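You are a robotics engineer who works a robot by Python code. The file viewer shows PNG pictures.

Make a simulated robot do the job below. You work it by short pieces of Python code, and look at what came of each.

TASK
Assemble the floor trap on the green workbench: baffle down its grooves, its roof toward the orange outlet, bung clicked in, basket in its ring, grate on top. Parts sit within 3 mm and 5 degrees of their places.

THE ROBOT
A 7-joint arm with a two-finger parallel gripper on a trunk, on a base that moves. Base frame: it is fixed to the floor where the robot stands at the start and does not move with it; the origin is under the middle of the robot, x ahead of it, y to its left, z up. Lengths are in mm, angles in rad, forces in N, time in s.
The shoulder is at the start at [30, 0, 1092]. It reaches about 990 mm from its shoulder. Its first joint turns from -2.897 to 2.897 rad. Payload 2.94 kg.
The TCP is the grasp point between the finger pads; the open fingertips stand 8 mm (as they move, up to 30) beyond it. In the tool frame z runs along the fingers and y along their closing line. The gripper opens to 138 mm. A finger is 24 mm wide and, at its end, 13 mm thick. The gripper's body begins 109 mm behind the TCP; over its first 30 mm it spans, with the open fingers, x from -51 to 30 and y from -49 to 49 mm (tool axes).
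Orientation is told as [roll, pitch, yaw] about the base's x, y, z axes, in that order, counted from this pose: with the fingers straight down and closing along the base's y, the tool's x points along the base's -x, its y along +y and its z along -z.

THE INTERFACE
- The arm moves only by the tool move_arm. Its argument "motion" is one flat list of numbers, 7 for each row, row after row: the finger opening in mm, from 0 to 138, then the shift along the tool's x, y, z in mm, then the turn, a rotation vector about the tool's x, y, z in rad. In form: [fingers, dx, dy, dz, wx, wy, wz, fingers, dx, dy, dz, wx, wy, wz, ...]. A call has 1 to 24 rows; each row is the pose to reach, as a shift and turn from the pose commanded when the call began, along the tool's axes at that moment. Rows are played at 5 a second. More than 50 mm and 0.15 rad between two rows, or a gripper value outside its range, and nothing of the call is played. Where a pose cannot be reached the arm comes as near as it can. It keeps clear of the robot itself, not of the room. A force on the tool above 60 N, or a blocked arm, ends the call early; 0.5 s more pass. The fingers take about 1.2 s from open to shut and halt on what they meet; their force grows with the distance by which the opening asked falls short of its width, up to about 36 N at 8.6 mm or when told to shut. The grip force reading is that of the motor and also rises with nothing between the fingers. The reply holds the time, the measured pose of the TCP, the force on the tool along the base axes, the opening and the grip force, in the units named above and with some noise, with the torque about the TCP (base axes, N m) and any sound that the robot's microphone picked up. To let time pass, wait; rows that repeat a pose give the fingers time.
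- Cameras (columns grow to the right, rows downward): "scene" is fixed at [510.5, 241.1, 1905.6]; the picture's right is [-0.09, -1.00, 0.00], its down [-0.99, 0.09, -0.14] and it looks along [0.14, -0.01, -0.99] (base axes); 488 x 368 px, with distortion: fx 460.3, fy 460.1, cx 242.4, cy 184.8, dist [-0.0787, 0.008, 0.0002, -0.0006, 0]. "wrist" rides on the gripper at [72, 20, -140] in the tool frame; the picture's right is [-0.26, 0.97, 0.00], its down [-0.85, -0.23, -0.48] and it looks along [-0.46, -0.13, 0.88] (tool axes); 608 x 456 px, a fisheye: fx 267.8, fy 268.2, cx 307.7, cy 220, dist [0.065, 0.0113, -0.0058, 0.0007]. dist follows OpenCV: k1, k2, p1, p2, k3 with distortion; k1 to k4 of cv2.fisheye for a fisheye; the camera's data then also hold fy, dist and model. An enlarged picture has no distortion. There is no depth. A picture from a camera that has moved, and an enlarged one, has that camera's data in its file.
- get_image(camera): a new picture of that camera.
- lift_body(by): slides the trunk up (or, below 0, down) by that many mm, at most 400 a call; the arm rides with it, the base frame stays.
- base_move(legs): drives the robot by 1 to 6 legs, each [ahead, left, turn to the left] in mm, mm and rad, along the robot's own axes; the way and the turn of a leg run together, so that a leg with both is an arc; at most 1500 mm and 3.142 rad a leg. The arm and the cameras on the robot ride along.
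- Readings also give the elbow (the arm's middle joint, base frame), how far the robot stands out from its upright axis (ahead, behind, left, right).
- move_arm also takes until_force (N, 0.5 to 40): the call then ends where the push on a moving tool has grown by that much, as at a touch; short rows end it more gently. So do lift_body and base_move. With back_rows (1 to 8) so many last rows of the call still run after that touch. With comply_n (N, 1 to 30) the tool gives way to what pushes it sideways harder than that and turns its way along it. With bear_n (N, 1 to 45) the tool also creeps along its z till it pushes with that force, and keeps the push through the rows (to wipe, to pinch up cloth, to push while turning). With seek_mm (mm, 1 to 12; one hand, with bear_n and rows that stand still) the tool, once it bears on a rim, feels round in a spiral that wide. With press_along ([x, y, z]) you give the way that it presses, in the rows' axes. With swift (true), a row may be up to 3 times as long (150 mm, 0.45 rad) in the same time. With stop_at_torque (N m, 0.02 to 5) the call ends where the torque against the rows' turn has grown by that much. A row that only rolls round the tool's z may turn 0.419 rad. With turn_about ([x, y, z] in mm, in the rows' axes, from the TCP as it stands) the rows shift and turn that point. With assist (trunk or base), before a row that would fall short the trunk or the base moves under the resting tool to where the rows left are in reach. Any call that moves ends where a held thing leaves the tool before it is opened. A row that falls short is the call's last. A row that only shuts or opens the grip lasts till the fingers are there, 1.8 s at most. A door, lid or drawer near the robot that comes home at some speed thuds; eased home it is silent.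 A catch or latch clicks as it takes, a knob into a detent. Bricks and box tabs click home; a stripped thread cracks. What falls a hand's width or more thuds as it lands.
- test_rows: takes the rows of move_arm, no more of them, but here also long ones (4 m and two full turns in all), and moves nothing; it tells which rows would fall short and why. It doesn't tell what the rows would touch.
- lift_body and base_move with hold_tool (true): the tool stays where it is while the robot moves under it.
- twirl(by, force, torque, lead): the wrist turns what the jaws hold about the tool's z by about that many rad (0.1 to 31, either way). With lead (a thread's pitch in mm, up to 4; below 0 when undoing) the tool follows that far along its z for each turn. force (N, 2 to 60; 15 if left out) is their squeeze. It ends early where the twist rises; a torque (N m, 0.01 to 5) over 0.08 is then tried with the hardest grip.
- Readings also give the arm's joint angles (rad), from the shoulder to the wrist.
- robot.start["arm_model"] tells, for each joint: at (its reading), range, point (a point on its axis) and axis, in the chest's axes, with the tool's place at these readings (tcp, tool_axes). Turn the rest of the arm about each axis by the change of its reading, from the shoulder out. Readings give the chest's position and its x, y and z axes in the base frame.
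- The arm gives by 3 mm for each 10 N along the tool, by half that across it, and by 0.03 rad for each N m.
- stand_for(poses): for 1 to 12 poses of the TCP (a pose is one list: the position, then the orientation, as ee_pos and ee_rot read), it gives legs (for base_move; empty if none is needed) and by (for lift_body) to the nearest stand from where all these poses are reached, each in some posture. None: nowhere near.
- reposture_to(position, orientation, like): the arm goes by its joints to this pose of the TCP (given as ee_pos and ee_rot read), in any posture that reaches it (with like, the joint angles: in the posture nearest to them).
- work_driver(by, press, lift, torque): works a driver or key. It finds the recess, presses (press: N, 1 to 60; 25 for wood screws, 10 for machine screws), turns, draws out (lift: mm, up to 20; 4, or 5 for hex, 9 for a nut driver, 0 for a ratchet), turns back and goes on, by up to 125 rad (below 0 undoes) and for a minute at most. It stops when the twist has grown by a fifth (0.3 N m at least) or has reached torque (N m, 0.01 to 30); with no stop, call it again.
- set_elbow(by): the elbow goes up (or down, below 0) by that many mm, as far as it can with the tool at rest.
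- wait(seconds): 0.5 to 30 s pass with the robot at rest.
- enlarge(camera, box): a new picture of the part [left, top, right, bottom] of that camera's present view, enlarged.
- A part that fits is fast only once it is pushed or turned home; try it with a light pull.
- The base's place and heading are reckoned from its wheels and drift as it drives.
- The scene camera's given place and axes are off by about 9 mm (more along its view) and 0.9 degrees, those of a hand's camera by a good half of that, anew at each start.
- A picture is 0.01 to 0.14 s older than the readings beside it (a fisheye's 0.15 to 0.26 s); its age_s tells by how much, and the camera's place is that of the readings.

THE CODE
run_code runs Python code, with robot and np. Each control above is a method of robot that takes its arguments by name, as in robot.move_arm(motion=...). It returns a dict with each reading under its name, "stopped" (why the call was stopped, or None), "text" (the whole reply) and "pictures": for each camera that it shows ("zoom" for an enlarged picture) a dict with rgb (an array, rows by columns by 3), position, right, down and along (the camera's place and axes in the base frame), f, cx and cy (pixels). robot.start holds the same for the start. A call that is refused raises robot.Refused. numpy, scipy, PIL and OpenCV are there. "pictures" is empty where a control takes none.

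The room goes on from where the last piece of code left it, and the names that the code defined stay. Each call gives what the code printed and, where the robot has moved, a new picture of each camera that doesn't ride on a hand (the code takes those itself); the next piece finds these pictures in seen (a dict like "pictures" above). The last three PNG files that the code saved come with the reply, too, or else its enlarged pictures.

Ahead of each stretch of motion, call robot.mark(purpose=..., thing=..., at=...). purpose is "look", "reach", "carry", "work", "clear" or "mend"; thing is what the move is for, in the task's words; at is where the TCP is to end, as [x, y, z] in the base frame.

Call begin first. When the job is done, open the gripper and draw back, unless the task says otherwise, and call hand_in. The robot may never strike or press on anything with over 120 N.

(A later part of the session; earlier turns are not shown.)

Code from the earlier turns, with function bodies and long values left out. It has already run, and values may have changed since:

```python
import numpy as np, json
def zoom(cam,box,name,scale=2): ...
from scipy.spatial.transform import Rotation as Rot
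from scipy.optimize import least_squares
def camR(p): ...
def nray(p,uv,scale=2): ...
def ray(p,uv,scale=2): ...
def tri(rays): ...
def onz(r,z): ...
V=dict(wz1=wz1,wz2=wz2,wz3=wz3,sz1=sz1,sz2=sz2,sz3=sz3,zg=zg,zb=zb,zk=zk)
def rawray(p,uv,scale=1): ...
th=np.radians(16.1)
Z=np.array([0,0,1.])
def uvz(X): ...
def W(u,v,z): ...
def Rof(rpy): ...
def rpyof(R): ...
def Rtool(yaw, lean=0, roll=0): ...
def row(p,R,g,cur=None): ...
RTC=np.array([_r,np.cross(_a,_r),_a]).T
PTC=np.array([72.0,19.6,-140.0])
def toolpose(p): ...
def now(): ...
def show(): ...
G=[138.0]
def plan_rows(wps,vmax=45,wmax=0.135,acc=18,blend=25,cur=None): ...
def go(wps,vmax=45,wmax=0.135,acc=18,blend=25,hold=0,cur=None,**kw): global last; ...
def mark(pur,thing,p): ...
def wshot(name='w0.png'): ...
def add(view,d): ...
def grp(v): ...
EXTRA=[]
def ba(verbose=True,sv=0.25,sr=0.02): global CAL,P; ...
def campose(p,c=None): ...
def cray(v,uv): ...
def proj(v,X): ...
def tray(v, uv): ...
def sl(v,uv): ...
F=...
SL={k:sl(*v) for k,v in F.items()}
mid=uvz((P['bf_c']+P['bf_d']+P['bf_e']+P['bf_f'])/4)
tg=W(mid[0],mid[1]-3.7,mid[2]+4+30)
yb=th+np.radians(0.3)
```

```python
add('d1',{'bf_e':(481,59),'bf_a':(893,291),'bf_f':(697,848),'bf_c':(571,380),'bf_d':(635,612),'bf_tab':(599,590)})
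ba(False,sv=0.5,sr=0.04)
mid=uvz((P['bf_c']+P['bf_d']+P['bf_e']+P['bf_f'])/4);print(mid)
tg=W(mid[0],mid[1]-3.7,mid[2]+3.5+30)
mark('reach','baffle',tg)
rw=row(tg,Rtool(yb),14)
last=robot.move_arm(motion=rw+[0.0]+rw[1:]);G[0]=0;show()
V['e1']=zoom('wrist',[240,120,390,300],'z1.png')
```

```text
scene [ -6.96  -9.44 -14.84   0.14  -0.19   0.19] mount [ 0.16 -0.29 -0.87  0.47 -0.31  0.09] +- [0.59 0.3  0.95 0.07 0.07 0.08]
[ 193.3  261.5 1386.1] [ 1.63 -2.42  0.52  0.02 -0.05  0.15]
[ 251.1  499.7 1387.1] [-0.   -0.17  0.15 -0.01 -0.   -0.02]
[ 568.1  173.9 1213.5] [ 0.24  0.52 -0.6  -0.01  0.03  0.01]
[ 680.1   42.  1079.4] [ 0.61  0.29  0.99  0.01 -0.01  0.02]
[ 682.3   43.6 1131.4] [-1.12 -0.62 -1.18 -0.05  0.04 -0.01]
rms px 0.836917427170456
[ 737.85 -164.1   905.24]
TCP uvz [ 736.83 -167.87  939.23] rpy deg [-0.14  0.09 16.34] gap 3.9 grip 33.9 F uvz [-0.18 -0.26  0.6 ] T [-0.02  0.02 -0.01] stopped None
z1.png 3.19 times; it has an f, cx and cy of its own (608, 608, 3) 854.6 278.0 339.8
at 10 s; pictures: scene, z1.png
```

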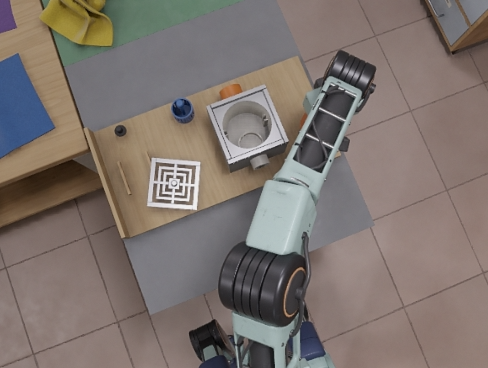

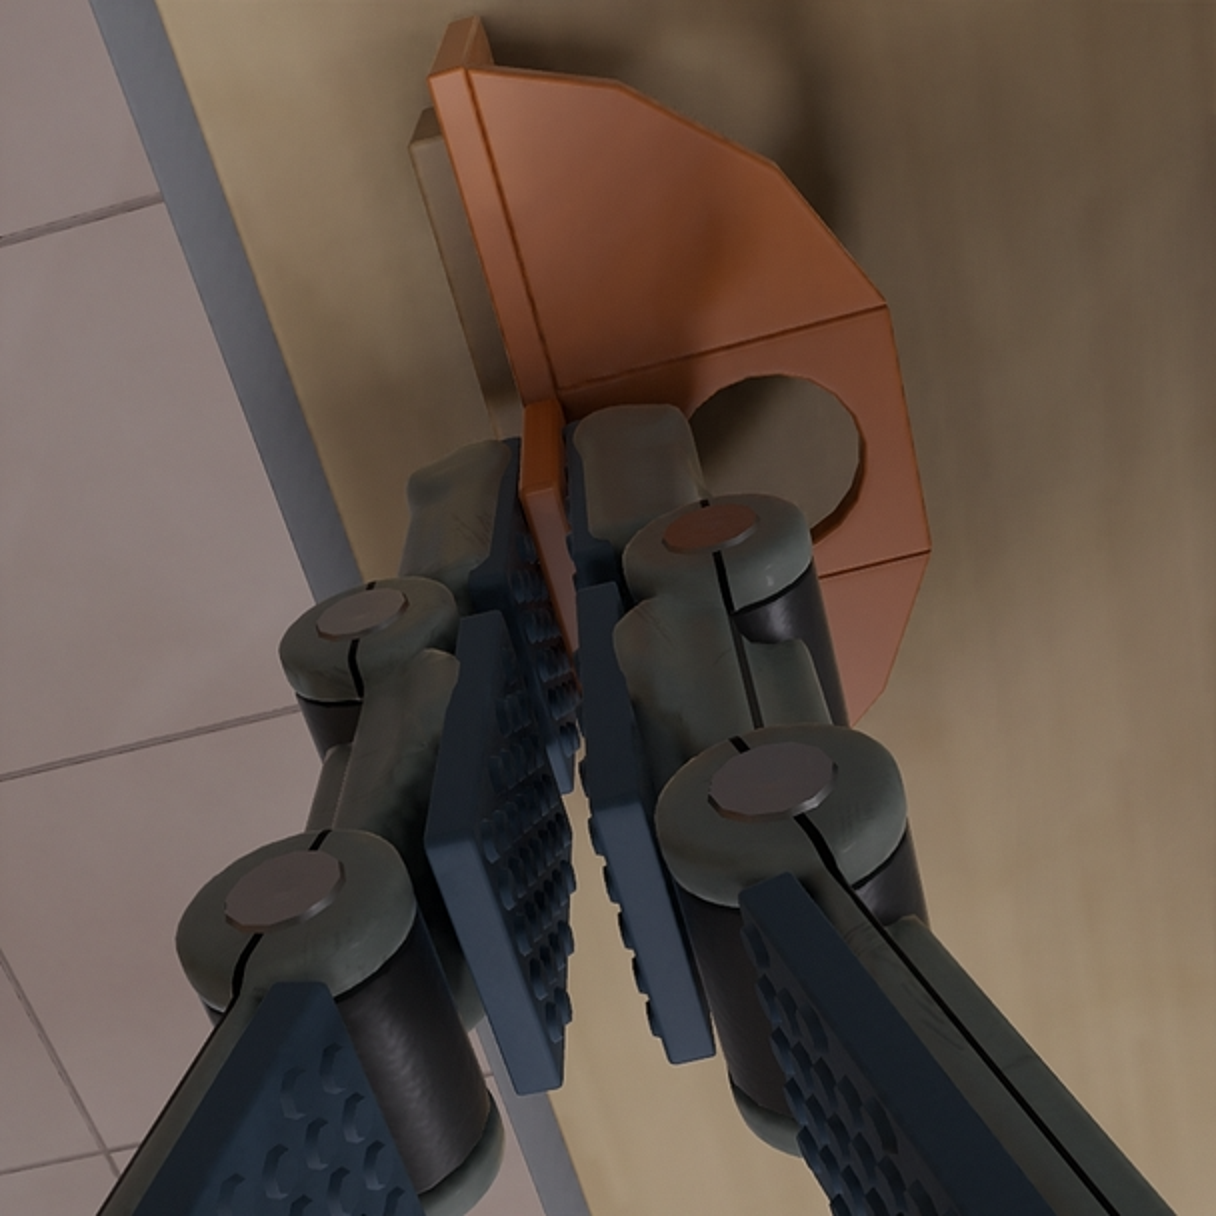

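```python
C=(P['body_t_nr']+P['body_t_nl']+P['body_t_fl']+P['body_t_fr'])/4
e=(P['body_t_fl']+P['body_t_fr']-P['body_t_nr']-P['body_t_nl']);f=(P['body_t_fl']-P['body_t_fr']-P['body_t_nr']+P['body_t_nl'])
ybody=(np.arctan2(e[1],e[0])+np.arctan2(-f[0],f[1]))/2
print(uvz(C),np.degrees(ybody))
def B(a,b,z): return np.r_[C[:2],0]+Rot.from_euler('z',ybody).apply([a,b,z])
p,R=now()
tg=B(8,0,1057)
mark('carry','baffle',tg)
go([(p+Z*50,R,0),(p+Z*132+W(8,18,0),Rtool(ybody-0.45),0),(B(2,-15,1071),Rtool(ybody-np.pi/2+0.1),0),(tg,Rtool(ybody-np.pi/2),0)],acc=14,blend=20,wmax=0.145)
w4=wshot()
V['f1']=zoom('wrist',[205,75,425,300],'z1.png')
V['f2']=zoom('wrist',[240,120,390,300],'z2.png')
```

```text
[787.5  -18.03 973.61] 16.282993392776692
15 rows; clock 13.3
TCP uvz [ 795.82  -16.4  1057.03] rpy deg [ -0.04  -0.02 -73.36] gap 3.9 grip 33.4 F uvz [-0.63 -0.75 -0.7 ] T [ 0.01 -0.   -0.02] stopped None
z1.png 2.40 times; it has an f, cx and cy of its own (608, 608, 3) 643.9 281.7 400.1
z2.png 3.19 times; it has an f, cx and cy of its own (608, 608, 3) 854.6 278.0 339.8
at 13 s; pictures: scene, w0.png, z1.png, z2.png
```

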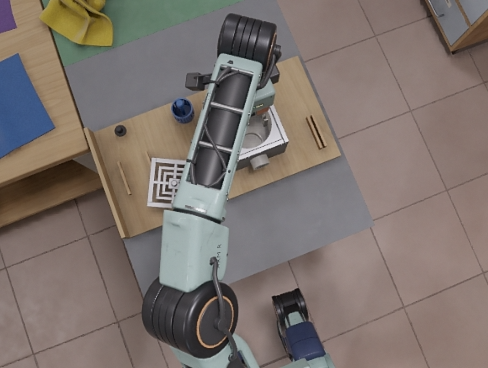

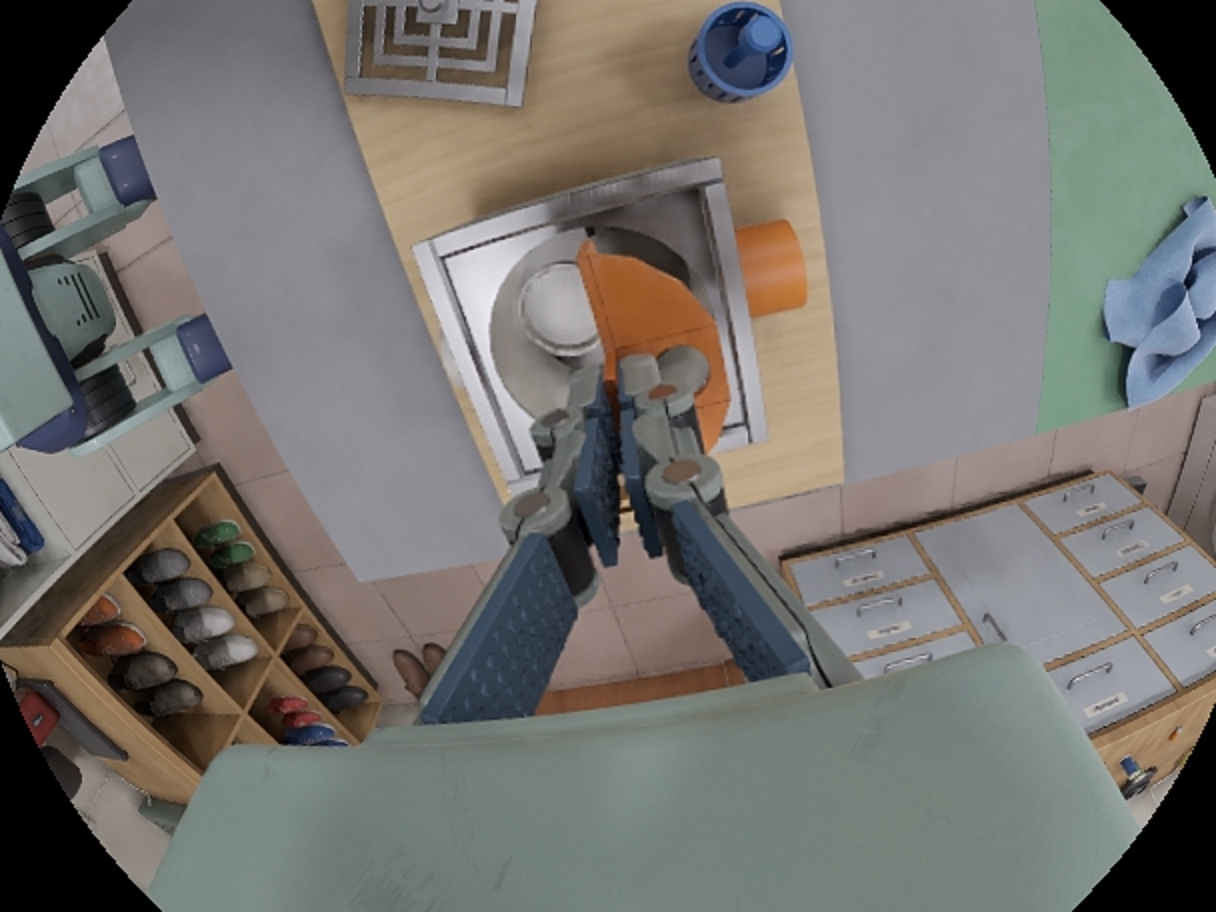

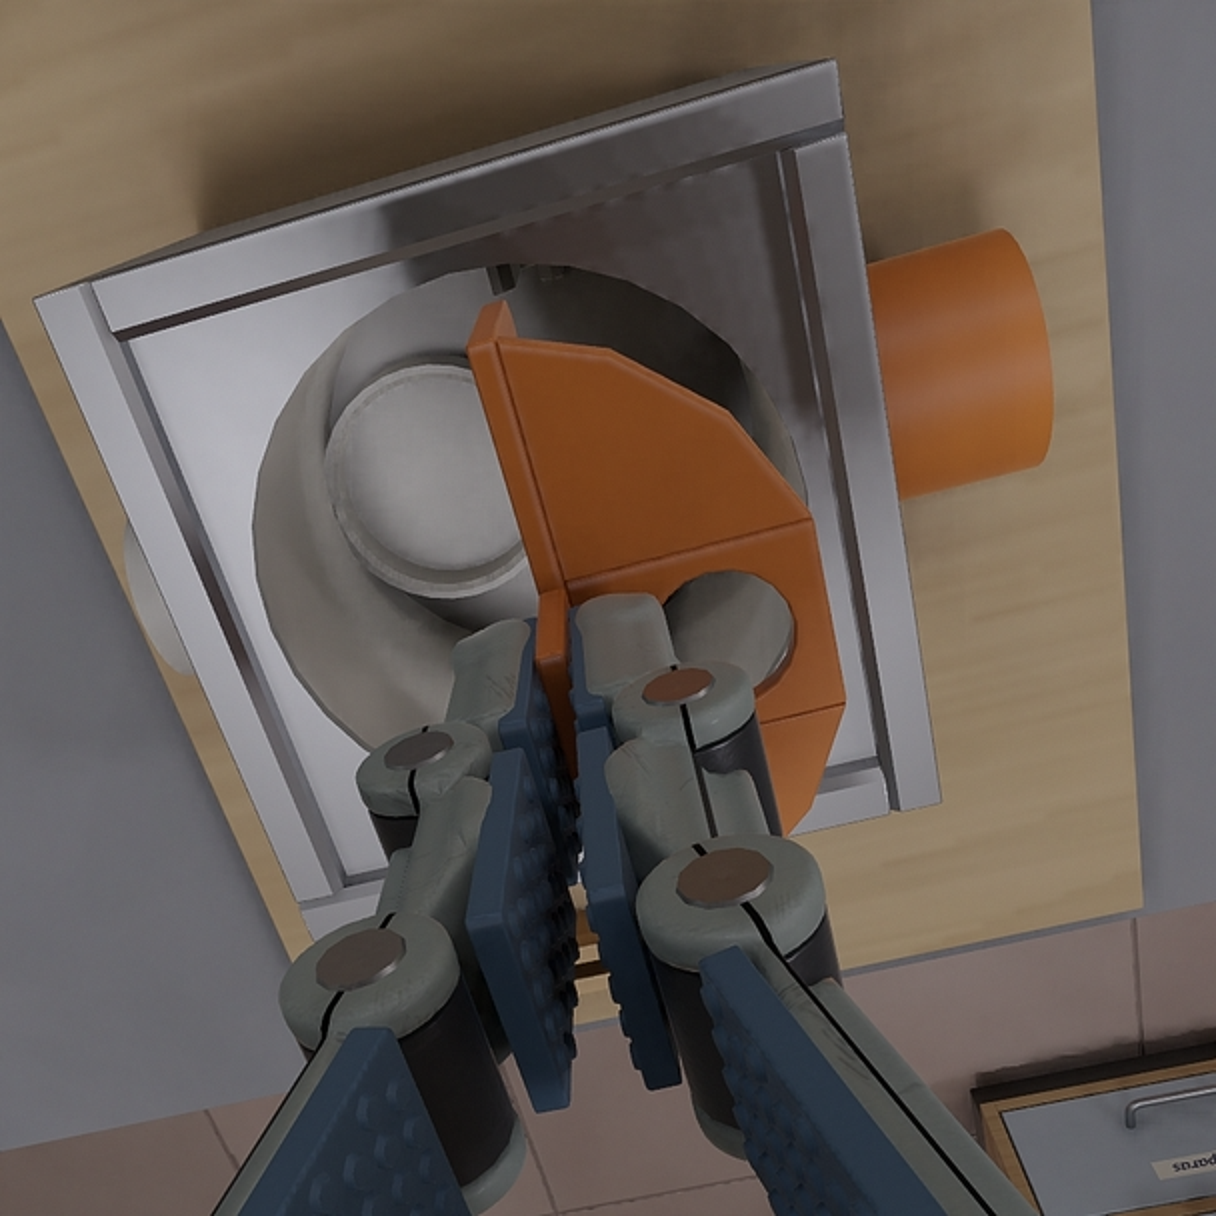

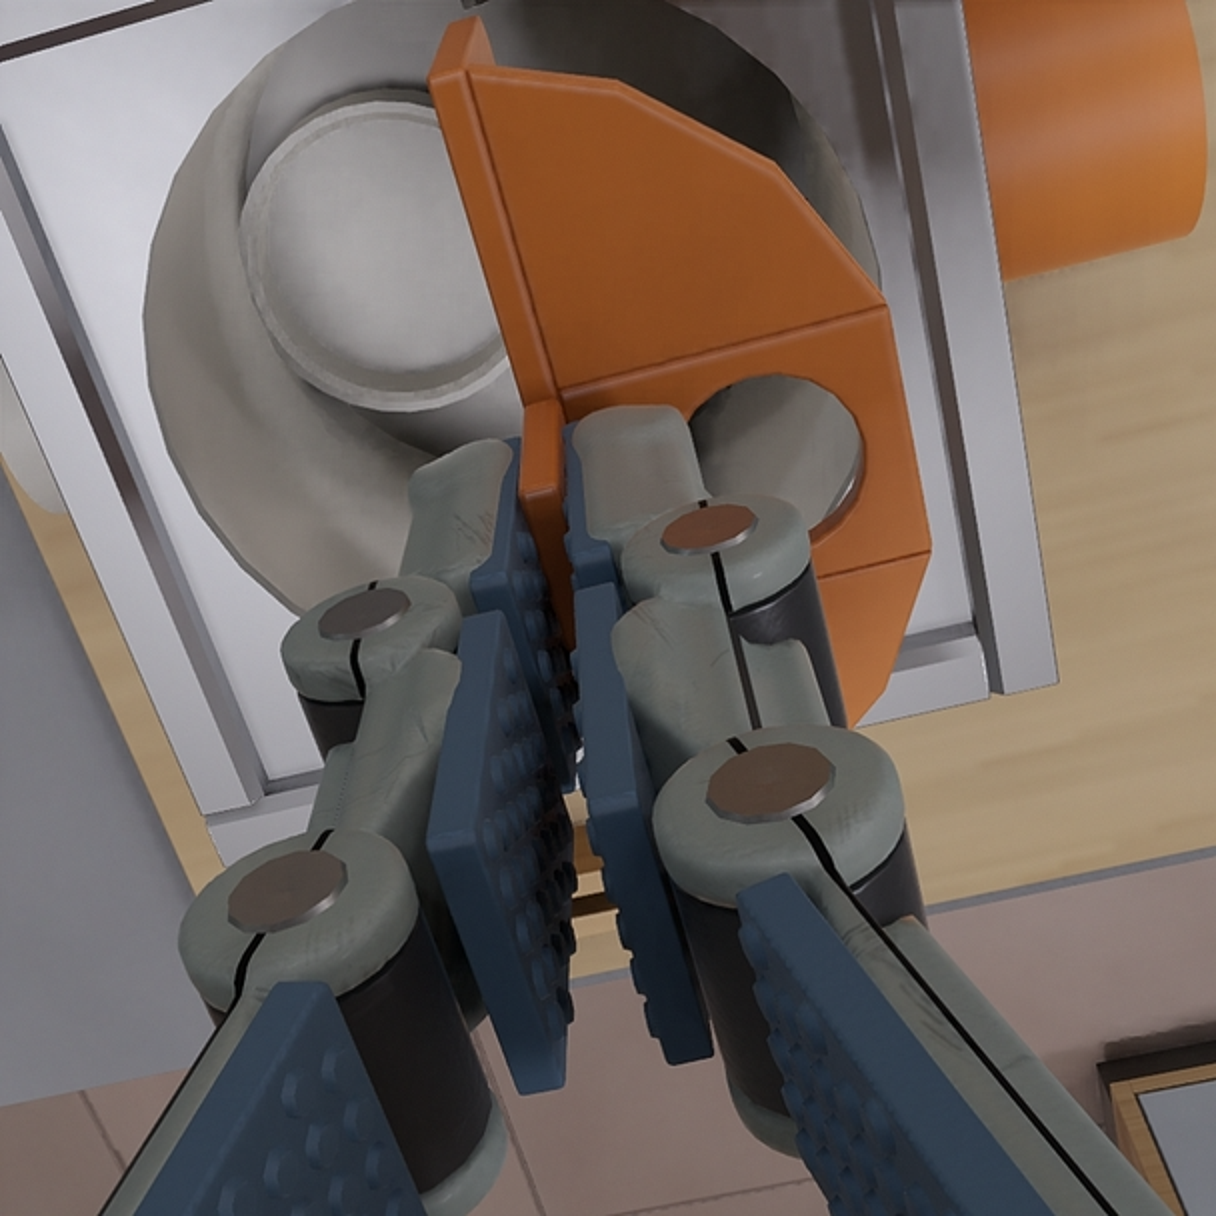

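```python
add('f1',{'body_t_nl':(33,299),'body_t_fl':(835,60),'body_t_fr':(942,803)})
add('f2',{'body_t_fr':(1058,683)})
ba(False,sv=0.5,sr=0.04)
def updbody():
    global C,ybody
    C=(P['body_t_nr']+P['body_t_nl']+P['body_t_fl']+P['body_t_fr'])/4
    e=(P['body_t_fl']+P['body_t_fr']-P['body_t_nr']-P['body_t_nl']);f=(P['body_t_fl']-P['body_t_fr']-P['body_t_nr']+P['body_t_nl'])
    ybody=(np.arctan2(e[1],e[0])+np.arctan2(-f[0],f[1]))/2
    print('body',uvz(C),np.degrees(ybody))
updbody()
def inB(X): return Rot.from_euler('z',-ybody).apply(X-np.r_[C[:2],0])
for k in ['gl_far_cham','gl_far_top','gl_near_top','rail_fr','rail_fl','rail_nr','rail_nl','body_t_nr','body_t_fl','body_b_nr']:print(k,inB(P[k]))
# baffle model: origin at top middle of the plate; a toward the roof, b along the plate
o=(P['bf_c']+P['bf_d']+P['bf_e']+P['bf_f'])/4
eb=P['bf_e']-P['bf_f'];eb/=np.linalg.norm(eb);ea=(P['bf_a']+P['bf_b'])/2-o;ea-=eb*(ea@eb);ea/=np.linalg.norm(ea)
Rb=np.array([ea,eb,np.cross(ea,eb)]).T
BM={k:Rb.T@(P[k]-o)+np.array([2,0,0]) for k in P if k[:2]=='bf'}
for k in BM:print(k,BM[k])
def fitpose(model,obs,p0,R0_,prior=None):
    def f(x):
        R=Rot.from_rotvec(x[3:]).as_matrix()@R0_
        r=np.concatenate([proj(v,x[:3]+R@np.array(model[k],float))[0]-np.array(uv) for v,k,uv in obs])
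        return np.r_[r,x[3:]/prior] if prior else r
    so=least_squares(f,np.r_[p0,0,0,0]);print('fit res',so.fun)
    return so.x[:3],Rot.from_rotvec(so.x[3:]).as_matrix()@R0_
RB=Rot.from_euler('z',ybody).as_matrix()
BM['tabn']=np.array([0,14.2,BM['bf_tab'][2]])
ob=[('f2','bf_e',(465,69)),('f2','bf_a',(887,305)),('f2','bf_b',(931,550)),('f2','bf_c',(556,391)),('f2','tabn',(542,492))]
pb,Rb2=fitpose(BM,ob,B(8,0,1023),RB,prior=0.01)
print('baffle in body',inB(pb),np.degrees(Rot.from_matrix(RB.T@Rb2).as_rotvec()))
p,R=now();print('tcp in body',inB(p))
def circ(obs,x0,fixz=None):
    def f(x):
        z=x[3] if fixz is None else fixz
        return [np.linalg.norm(inB(onz(cray(v,uv),z))[:2]-x[:2])-x[2] for v,l in obs.items() for uv in l]+[(x[3]-x0[3])*1e-3]
    so=least_squares(f,x0);return so.x,np.abs(so.fun).max()
print('bore',circ({'f1':[(252,545),(261,470),(332,347),(452,273),(595,274),(706,328),(274,640),(340,731),(790,432)],'b2':[(570,211),(682,215),(793,237),(900,279),(1100,480),(245,313),(110,452),(56,545),(510,1063),(700,1052),(970,925),(163,915)],'sz3':[(495,72),(172,375),(806,380),(485,686),(700,607),(255,584)]},[0,0,51,968]))
print('ring outer',circ({'f2':[(242,235),(262,322),(310,381),(400,412),(470,396),(290,135),(385,100)],'sz3':[(530,466),(440,497),(388,565),(378,620),(630,495),(682,555)],'b2':[(500,306),(400,291),(620,270)]},[-22,0,27,882]))
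```

```text
scene [ -7.26  -9.09 -14.43   0.17  -0.25   0.2 ] mount [-0.48 -0.03 -0.86  0.44 -0.39  0.08] +- [0.47 0.29 0.95 0.06 0.06 0.08]
[ 193.3  261.5 1386.1] [ 1.16 -2.07  0.51  0.02 -0.04  0.13]
[ 251.1  499.7 1387.1] [-0.18 -0.22  0.26 -0.02 -0.   -0.02]
[ 568.1  173.9 1213.5] [ 0.1   0.71 -0.12 -0.02  0.03  0.01]
[ 680.1   42.  1079.4] [ 0.67  0.58  1.43  0.01 -0.01  0.02]
[ 682.3   43.6 1131.4] [-1.12 -0.37 -0.73 -0.04  0.04 -0.01]
[ 767.4  279.6 1197. ] [ 0.29 -0.54 -1.23 -0.   -0.    0.  ]
rms px 0.835917087354199
body [788.42 -17.38 974.29] 16.28686757532984
gl_far_cham [ 12.63  42.13 927.72]
gl_far_top [ 17.03  41.91 930.53]
gl_near_top [  3.22  41.81 930.42]
rail_fr [ 16.07 -44.94 930.51]
rail_fl [ 15.58  45.32 931.25]
rail_nr [  4.06 -45.8  931.3 ]
rail_nl [  3.88  45.41 931.32]
body_t_nr [-65.66 -65.59 974.32]
body_t_fl [ 65.56  65.54 974.29]
body_b_nr [-65.57 -65.49 867.87]
bf_a [37.46 14.17 -0.09]
bf_b [ 37.38 -14.61   0.09]
bf_c [ 2.04 14.49  0.47]
bf_d [  2.17 -14.37   0.08]
bf_e [ 1.9  48.17 -0.27]
bf_f [  1.9  -48.29  -0.27]
bf_hole [21.95  0.35  0.52]
bf_tab [-0.32  0.38 23.47]
fit res [-1.17  0.24  1.79  1.49 -0.49 -0.82  0.65  1.33 -0.65 -2.08  2.86  2.68  0.28]
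baffle in body [   8.2    -0.59 1023.69] [2.   1.01 0.16]
tcp in body [   7.41    0.96 1057.03]
bore (array([ -0.32,  -0.04,  50.87, 966.15]), np.float64(1.0917713837026923))
ring outer (array([-24.06,  -0.07,  27.85, 892.23]), np.float64(0.500345784707843))
at 13 s; pictures: none, as the robot has not moved
```

```python
V['f3']=zoom('wrist',[275,100,325,150],'z1.png')
def tz(v,uv,z):
    o,d=tray(v,uv);return o+d*(z-o[2])/d[2]
for z in [33,34]:
    print(z,[tz('f2',uv,z) for uv in [(428,77),(465,69),(556,391),(887,305),(931,550)]])
print('tab',tz('f2',(542,492),10.5))
print('bottom',tz('f2',(449,27),67.5),tz('f2',(484,24),67.5))
# plate's lower end in the holder
for a,b in [((466,288),(452,217)),((500,298),(487,213))]:
    X,e=tri([cray('b3',a),cray('c3',b)]);print(uvz(X),e)
```

```text
z1.png 8.47 times; it has an f, cx and cy of its own (608, 608, 3) 2268.1 373.3 1143.8
33 [array([47.12, -1.06, 33.  ]), array([46.88,  2.63, 33.  ]), array([13.08,  2.56, 33.  ]), array([13.1 , 38.09, 33.  ]), array([-15.67,  38.  ,  33.  ])]
34 [array([46.97, -1.18, 34.  ]), array([46.74,  2.53, 34.  ]), array([12.74,  2.46, 34.  ]), array([12.77, 38.19, 34.  ]), array([-16.17,  38.11,  34.  ])]
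tab [11.28  0.83 10.5 ]
bottom [46.89 -1.18 67.5 ] [46.15  2.79 67.5 ]
[ 690.95 -168.9   868.08] [np.float64(0.25451935180638247), np.float64(0.2545193518064429)]
[ 691.93 -164.84  870.16] [np.float64(0.8786580873263935), np.float64(0.8786580873264789)]
at 13 s; pictures: z1.png
```

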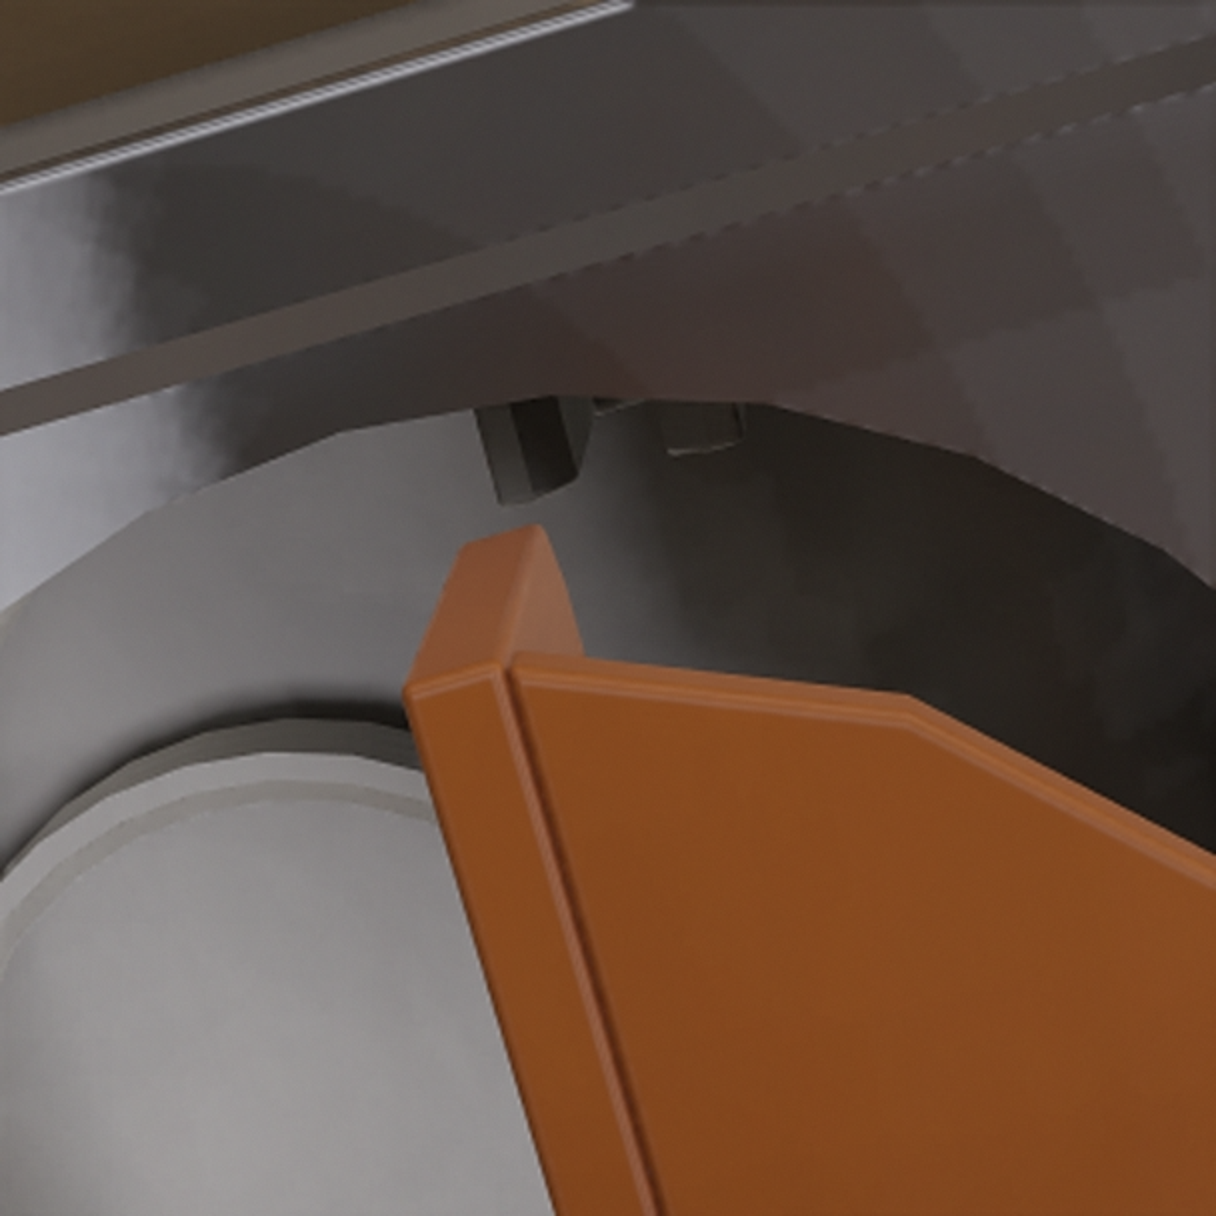

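```python
def onb(r,b):
    o,d=r;n=RB[:,1];return o+d*(b-(o-C)@n)/(d@n)
print('stop top',inB(onb(cray('c4',(406,585)),42)),inB(onb(cray('c4',(394,660)),42)),'floor',inB(onb(cray('c4',(240,453)),42)))
p,R=now()
tg=p+RB@np.array([1.8,0.6,-49])
mark('carry','baffle',tg)
go([(tg,Rtool(ybody-np.pi/2),0)],vmax=6,acc=6,until_force=5)
V['g1']=zoom('wrist',[185,85,445,345],'z1.png')
V['g2']=zoom('wrist',[275,100,325,150],'z2.png')
```

```text
stop top [  7.56  42.   898.04] [ 13.15  42.   897.84] floor [  3.43  42.   880.94]
9 rows; clock 15.9
TCP uvz [ 797.02  -15.9  1008.52] rpy deg [  0.05   0.05 -73.86] gap 3.9 grip 33.3 F uvz [-0.28 -0.23 -0.4 ] T [-0.    0.03 -0.03] stopped None
z1.png 2.03 times; it has an f, cx and cy of its own (608, 608, 3) 543.0 284.3 317.2
z2.png 8.47 times; it has an f, cx and cy of its own (608, 608, 3) 2268.1 373.3 1143.8
at 16 s; pictures: scene, z1.png, z2.png
```

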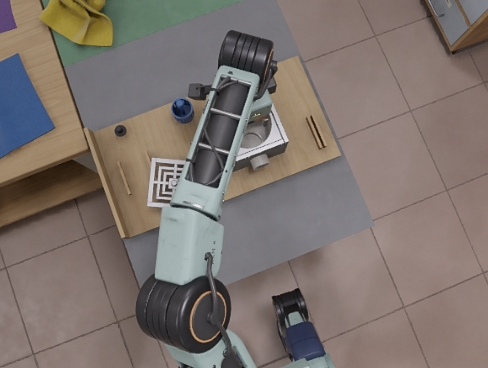

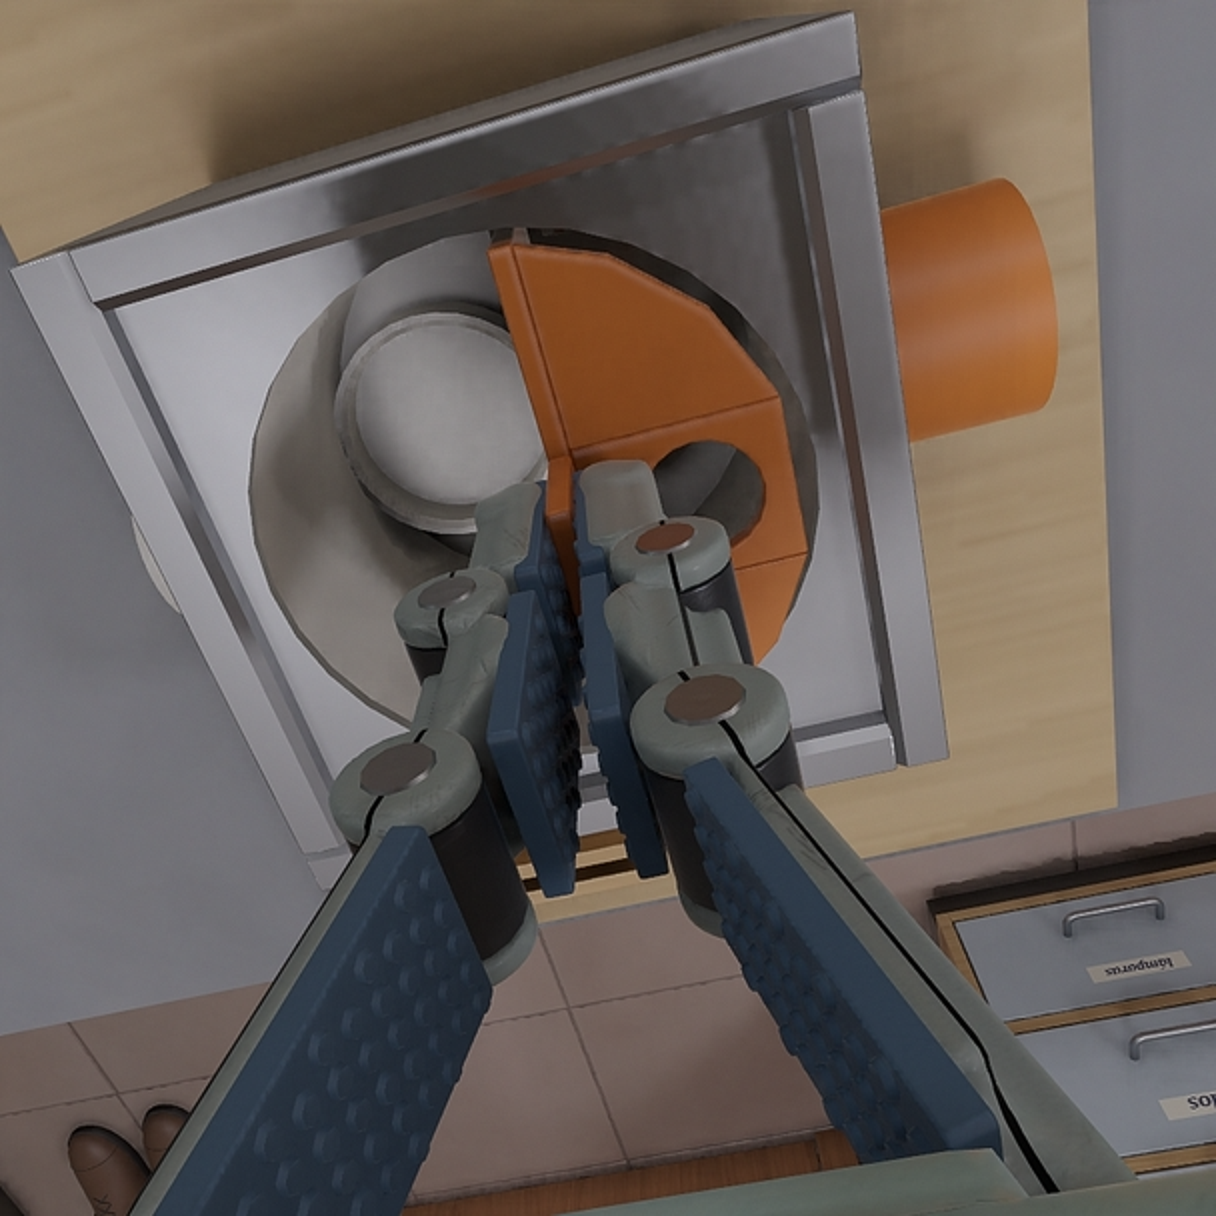

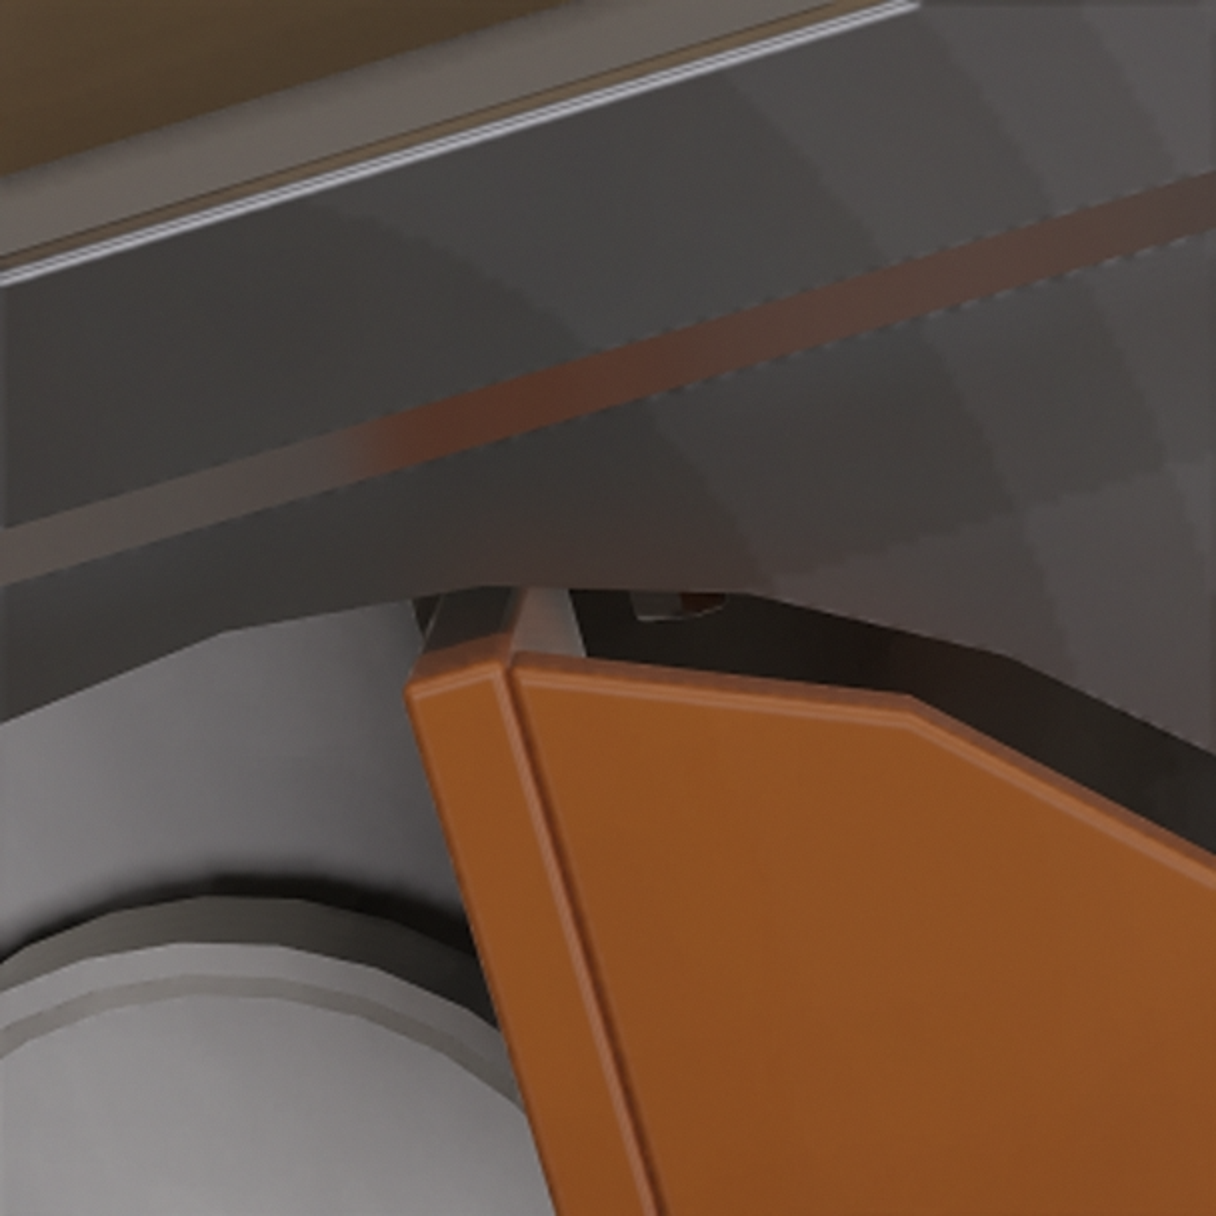

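```python
add('g1',{'body_t_nl':(11,268),'body_t_fl':(852,12),'body_t_fr':(949,757),'body_t_nr':(322,893)})
ba(False,sv=0.6,sr=0.04);updbody();RB=Rot.from_euler('z',ybody).as_matrix()
def ctool(v):
    o,R=campose(V[v]);Rt=R@RTC.T@Rot.from_rotvec(np.radians(CAL['mount'][3:])).as_matrix().T
    return o-Rt@(PTC+CAL['mount'][:3]),Rt
pt,Rt=ctool('g1')
ne=(tz('f2',(428,77),33.5)+tz('f2',(465,69),33.5))/2
cen=ne-np.array([48.2,0,0]);print(cen)
top=inB(pt+Rt@cen);bot=inB(pt+Rt@(cen+[0,0,37]));print(top,bot)
d=np.array([10.1,0,0])-(top+bot)/2;d[2]=0;print(d)
assert np.linalg.norm(d)<2
p,R=now()
tg=p+RB@d-Z*44
mark('work','baffle',tg+Z*4)
go([(p+RB@d-Z*6,R,0),(tg,R,0)],vmax=4,acc=6,blend=0,until_force=7)
print(last['text'])
V['h1']=zoom('wrist',[165,65,465,365],'z1.png')
```

```text
scene [ -6.78  -9.25 -14.32   0.18  -0.23   0.21] mount [-0.59 -0.17 -0.86  0.43 -0.37  0.07] +- [0.46 0.27 0.95 0.06 0.06 0.09]
[ 193.3  261.5 1386.1] [ 1.24 -2.09  0.61  0.02 -0.05  0.14]
[ 251.1  499.7 1387.1] [-0.12 -0.23  0.4  -0.01 -0.01 -0.02]
[ 568.1  173.9 1213.5] [ 0.21  0.75 -0.13 -0.02  0.03  0.01]
[ 680.1   42.  1079.4] [ 0.73  0.63  1.43  0.01 -0.01  0.02]
[ 682.3   43.6 1131.4] [-1.05 -0.34 -0.82 -0.04  0.04 -0.01]
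[ 767.4  279.6 1197. ] [ 0.54 -0.51 -1.47 -0.   -0.01 -0.01]
[ 768.9  280.2 1148.6] [-0.43 -0.11 -0.27  0.01  0.    0.01]
rms px 0.8291450510292929
body [788.61 -17.44 974.17] 16.275310519813445
[-1.33  0.64 33.5 ]
[  8.65   0.26 974.73] [  8.68   0.3  937.73]
[ 1.43 -0.28  0.  ]
12 rows; clock 19.0
TCP uvz [799.36 -16.06 969.12] rpy deg [  0.05   0.05 -73.86] gap 3.9 grip 32.8 F uvz [0.25 0.14 1.2 ] T [ 0.01 -0.04  0.  ] stopped stopped in row 12: the force on the tool changed by as much as was asked; the commanded pose now lies on the row's line, as far along as the tool got
clock: 19.0
ee_pos: [771.4, 205.5, 968.9]
ee_rot: [0.0, 0.003, -1.288]
ft_force: [0.2, 0.2, 1.2]
ft_torque: [0.02, -0.04, 0.0]
finger_gap: 3.9
grip_force: 32.8
joint angles: [-0.215, 0.92, -0.951, 1.218, 0.728, 1.346, 0.883]
elbow: [442.3, 322.4, 1292.3]
joints allow a turn about the tool's z of: [2.269, -4.363]
trunk travel left (down, up): [-312.0, 141.0]
robot x, y, heading: [136.7, 196.7, 0.284]
stands out: [660.0, 283.0, 283.0, 283.0]
chest position: [138.3, 194.0, 1092.2]
chest axes: [[0.9603, 0.2789, 0.0001], [-0.2789, 0.9603, 0.0], [-0.0001, 0.0, 1.0]]
stopped in row 12: the force on the tool changed by as much as was asked; the commanded pose now lies on the row's line, as far along as the tool got
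z1.png 1.67 times; it has an f, cx and cy of its own (608, 608, 3) 447.0 286.0 316.0
at 19 s; pictures: scene, z1.png
```

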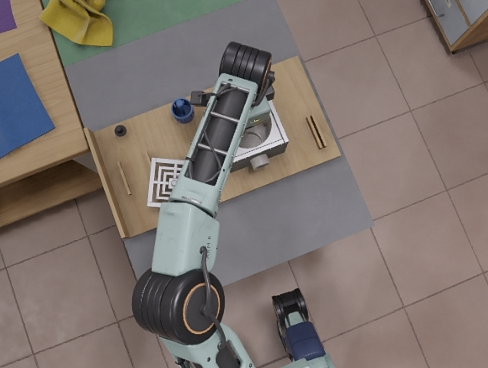

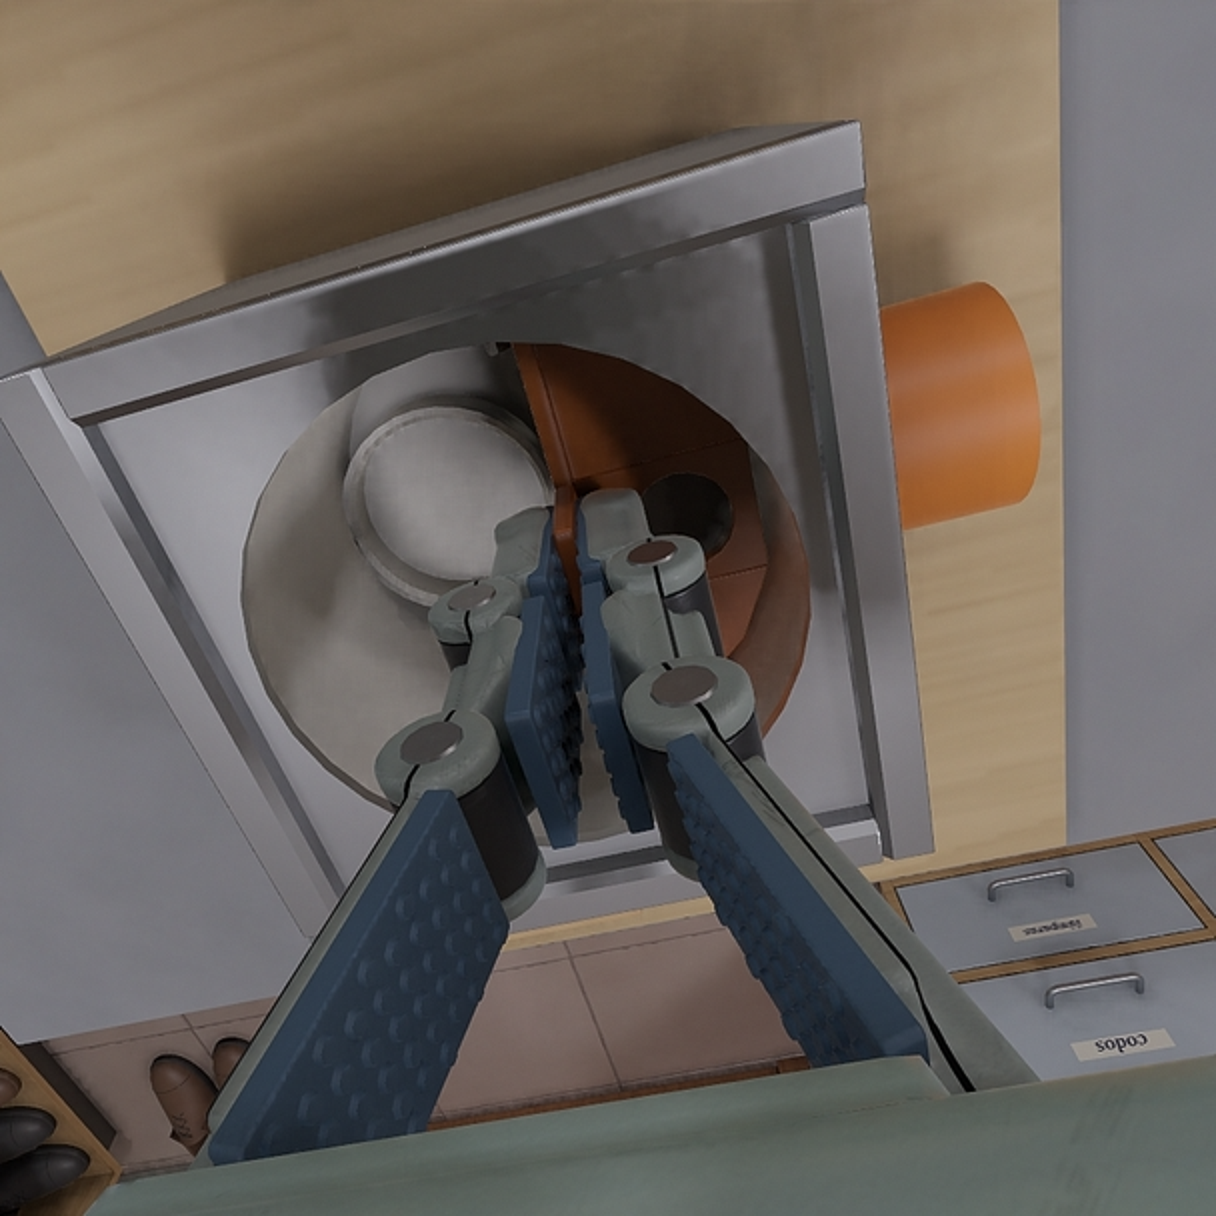

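```python
p,R=now()
L=np.radians(6);Rl=Rtool(ybody,L)
bung=P['bung'];print(uvz(bung))
def tcp_for(tip,R): return tip-R[:,2]*30
pre=tcp_for(bung+Z*30,Rl)
print(robot.test_rows(motion=row(p+Z*60,R,20)+row(pre,Rl,34)+row(pre-Z*45,Rl,34))['text'])
mark('clear','baffle',p)
last=robot.move_arm(motion=[20,0,0,0,0,0,0]);G[0]=20;show()
V['h2']=zoom('wrist',[240,120,390,300],'z1.png')
```

```text
[904.49 247.55 895.16]
every row is in reach
TCP uvz [798.26 -15.96 968.27] rpy deg [  0.05   0.09 -73.83] gap 20.0 grip 0.1 F uvz [-0.31 -1.06  0.3 ] T [ 0.02 -0.01 -0.04] stopped None
z1.png 3.19 times; it has an f, cx and cy of its own (608, 608, 3) 854.6 278.0 339.8
at 20 s; pictures: scene, z1.png
```

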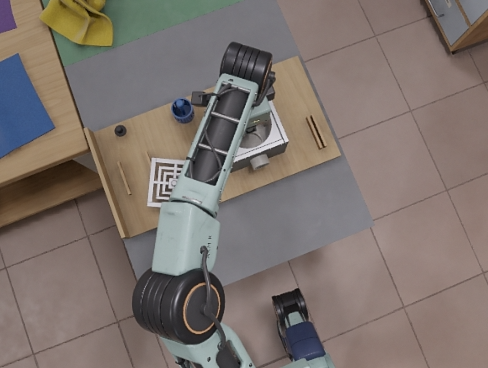

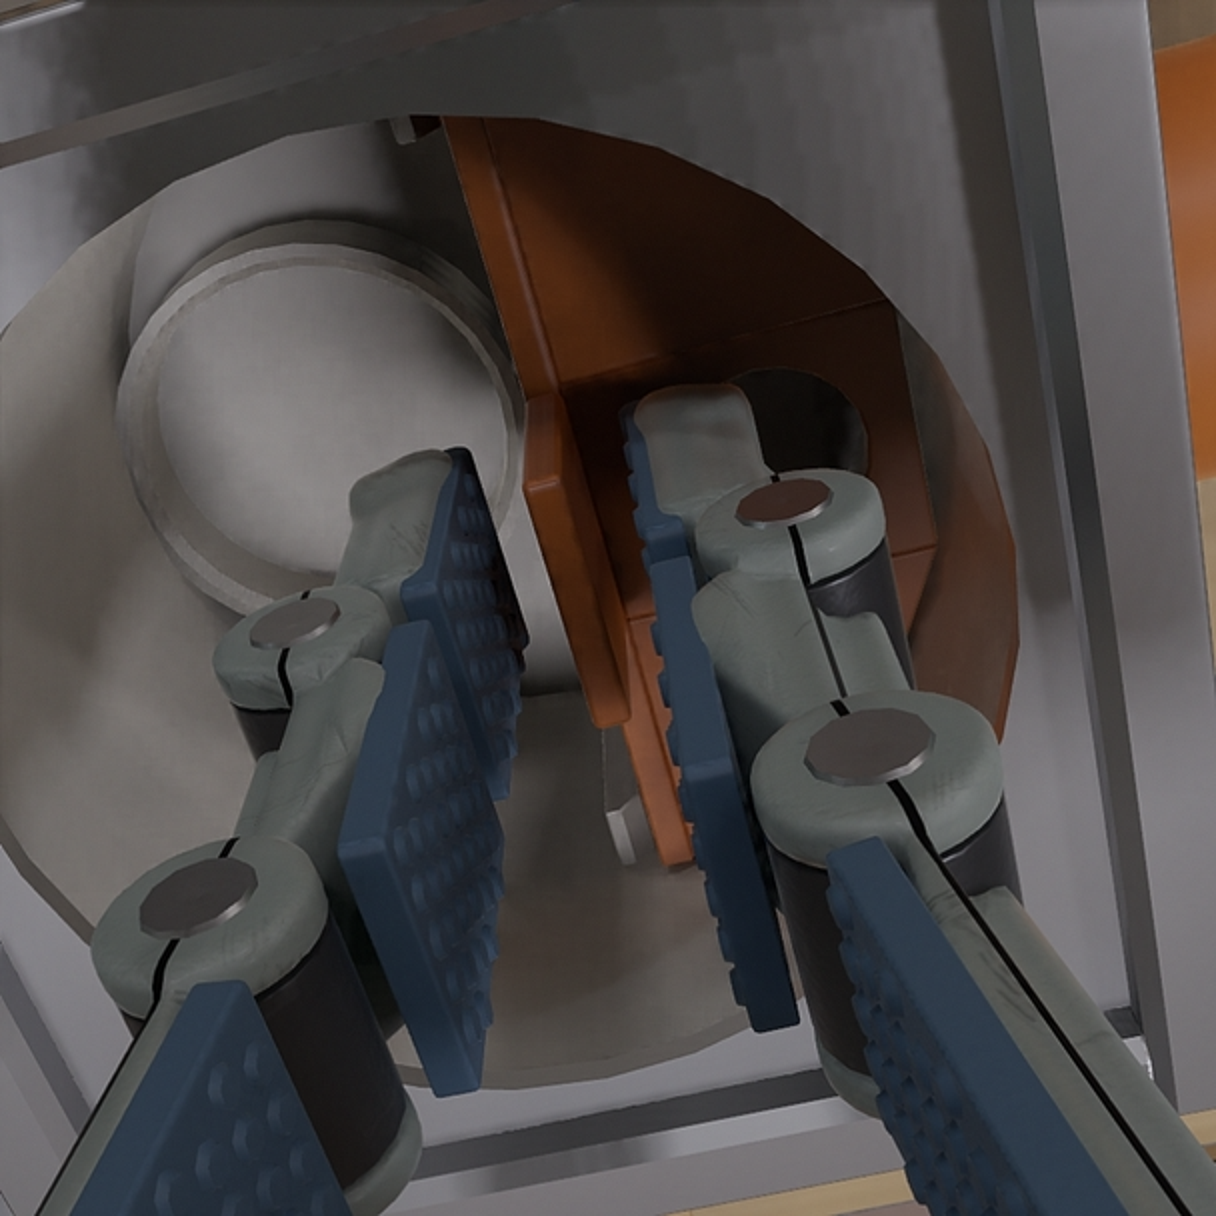

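```python
p,R=now()
mark('reach','bung',pre)
go([(p+Z*72,R,20),(W(878,190,1020),Rtool(ybody-0.15,L*0.9),32),(pre,Rl,34)],acc=16,blend=22,wmax=0.145)
w5=wshot()
V['i1']=zoom('wrist',[260,125,370,240],'z1.png')
V['si']=zoom('scene',[200,82,295,165],'z2.png')
print(last['joint angles'])
```

```text
17 rows; clock 23.6
TCP uvz [901.74 246.41 955.34] rpy deg [-0.31 -5.89 16.24] gap 32.8 grip 0.1 F uvz [ 0.11 -1.07  0.9 ] T [0.03 0.   0.02] stopped None
z1.png 5.07 times; it has an f, cx and cy of its own (608, 608, 3) 1357.7 264.0 505.1
z2.png 4.45 times; it has an f, cx and cy of its own (372, 488, 3) 2049.4 220.9 460.4
[-0.386, 1.026, -0.614, 0.834, 0.525, 1.297, -0.063]
at 24 s; pictures: scene, w0.png, z1.png, z2.png
```

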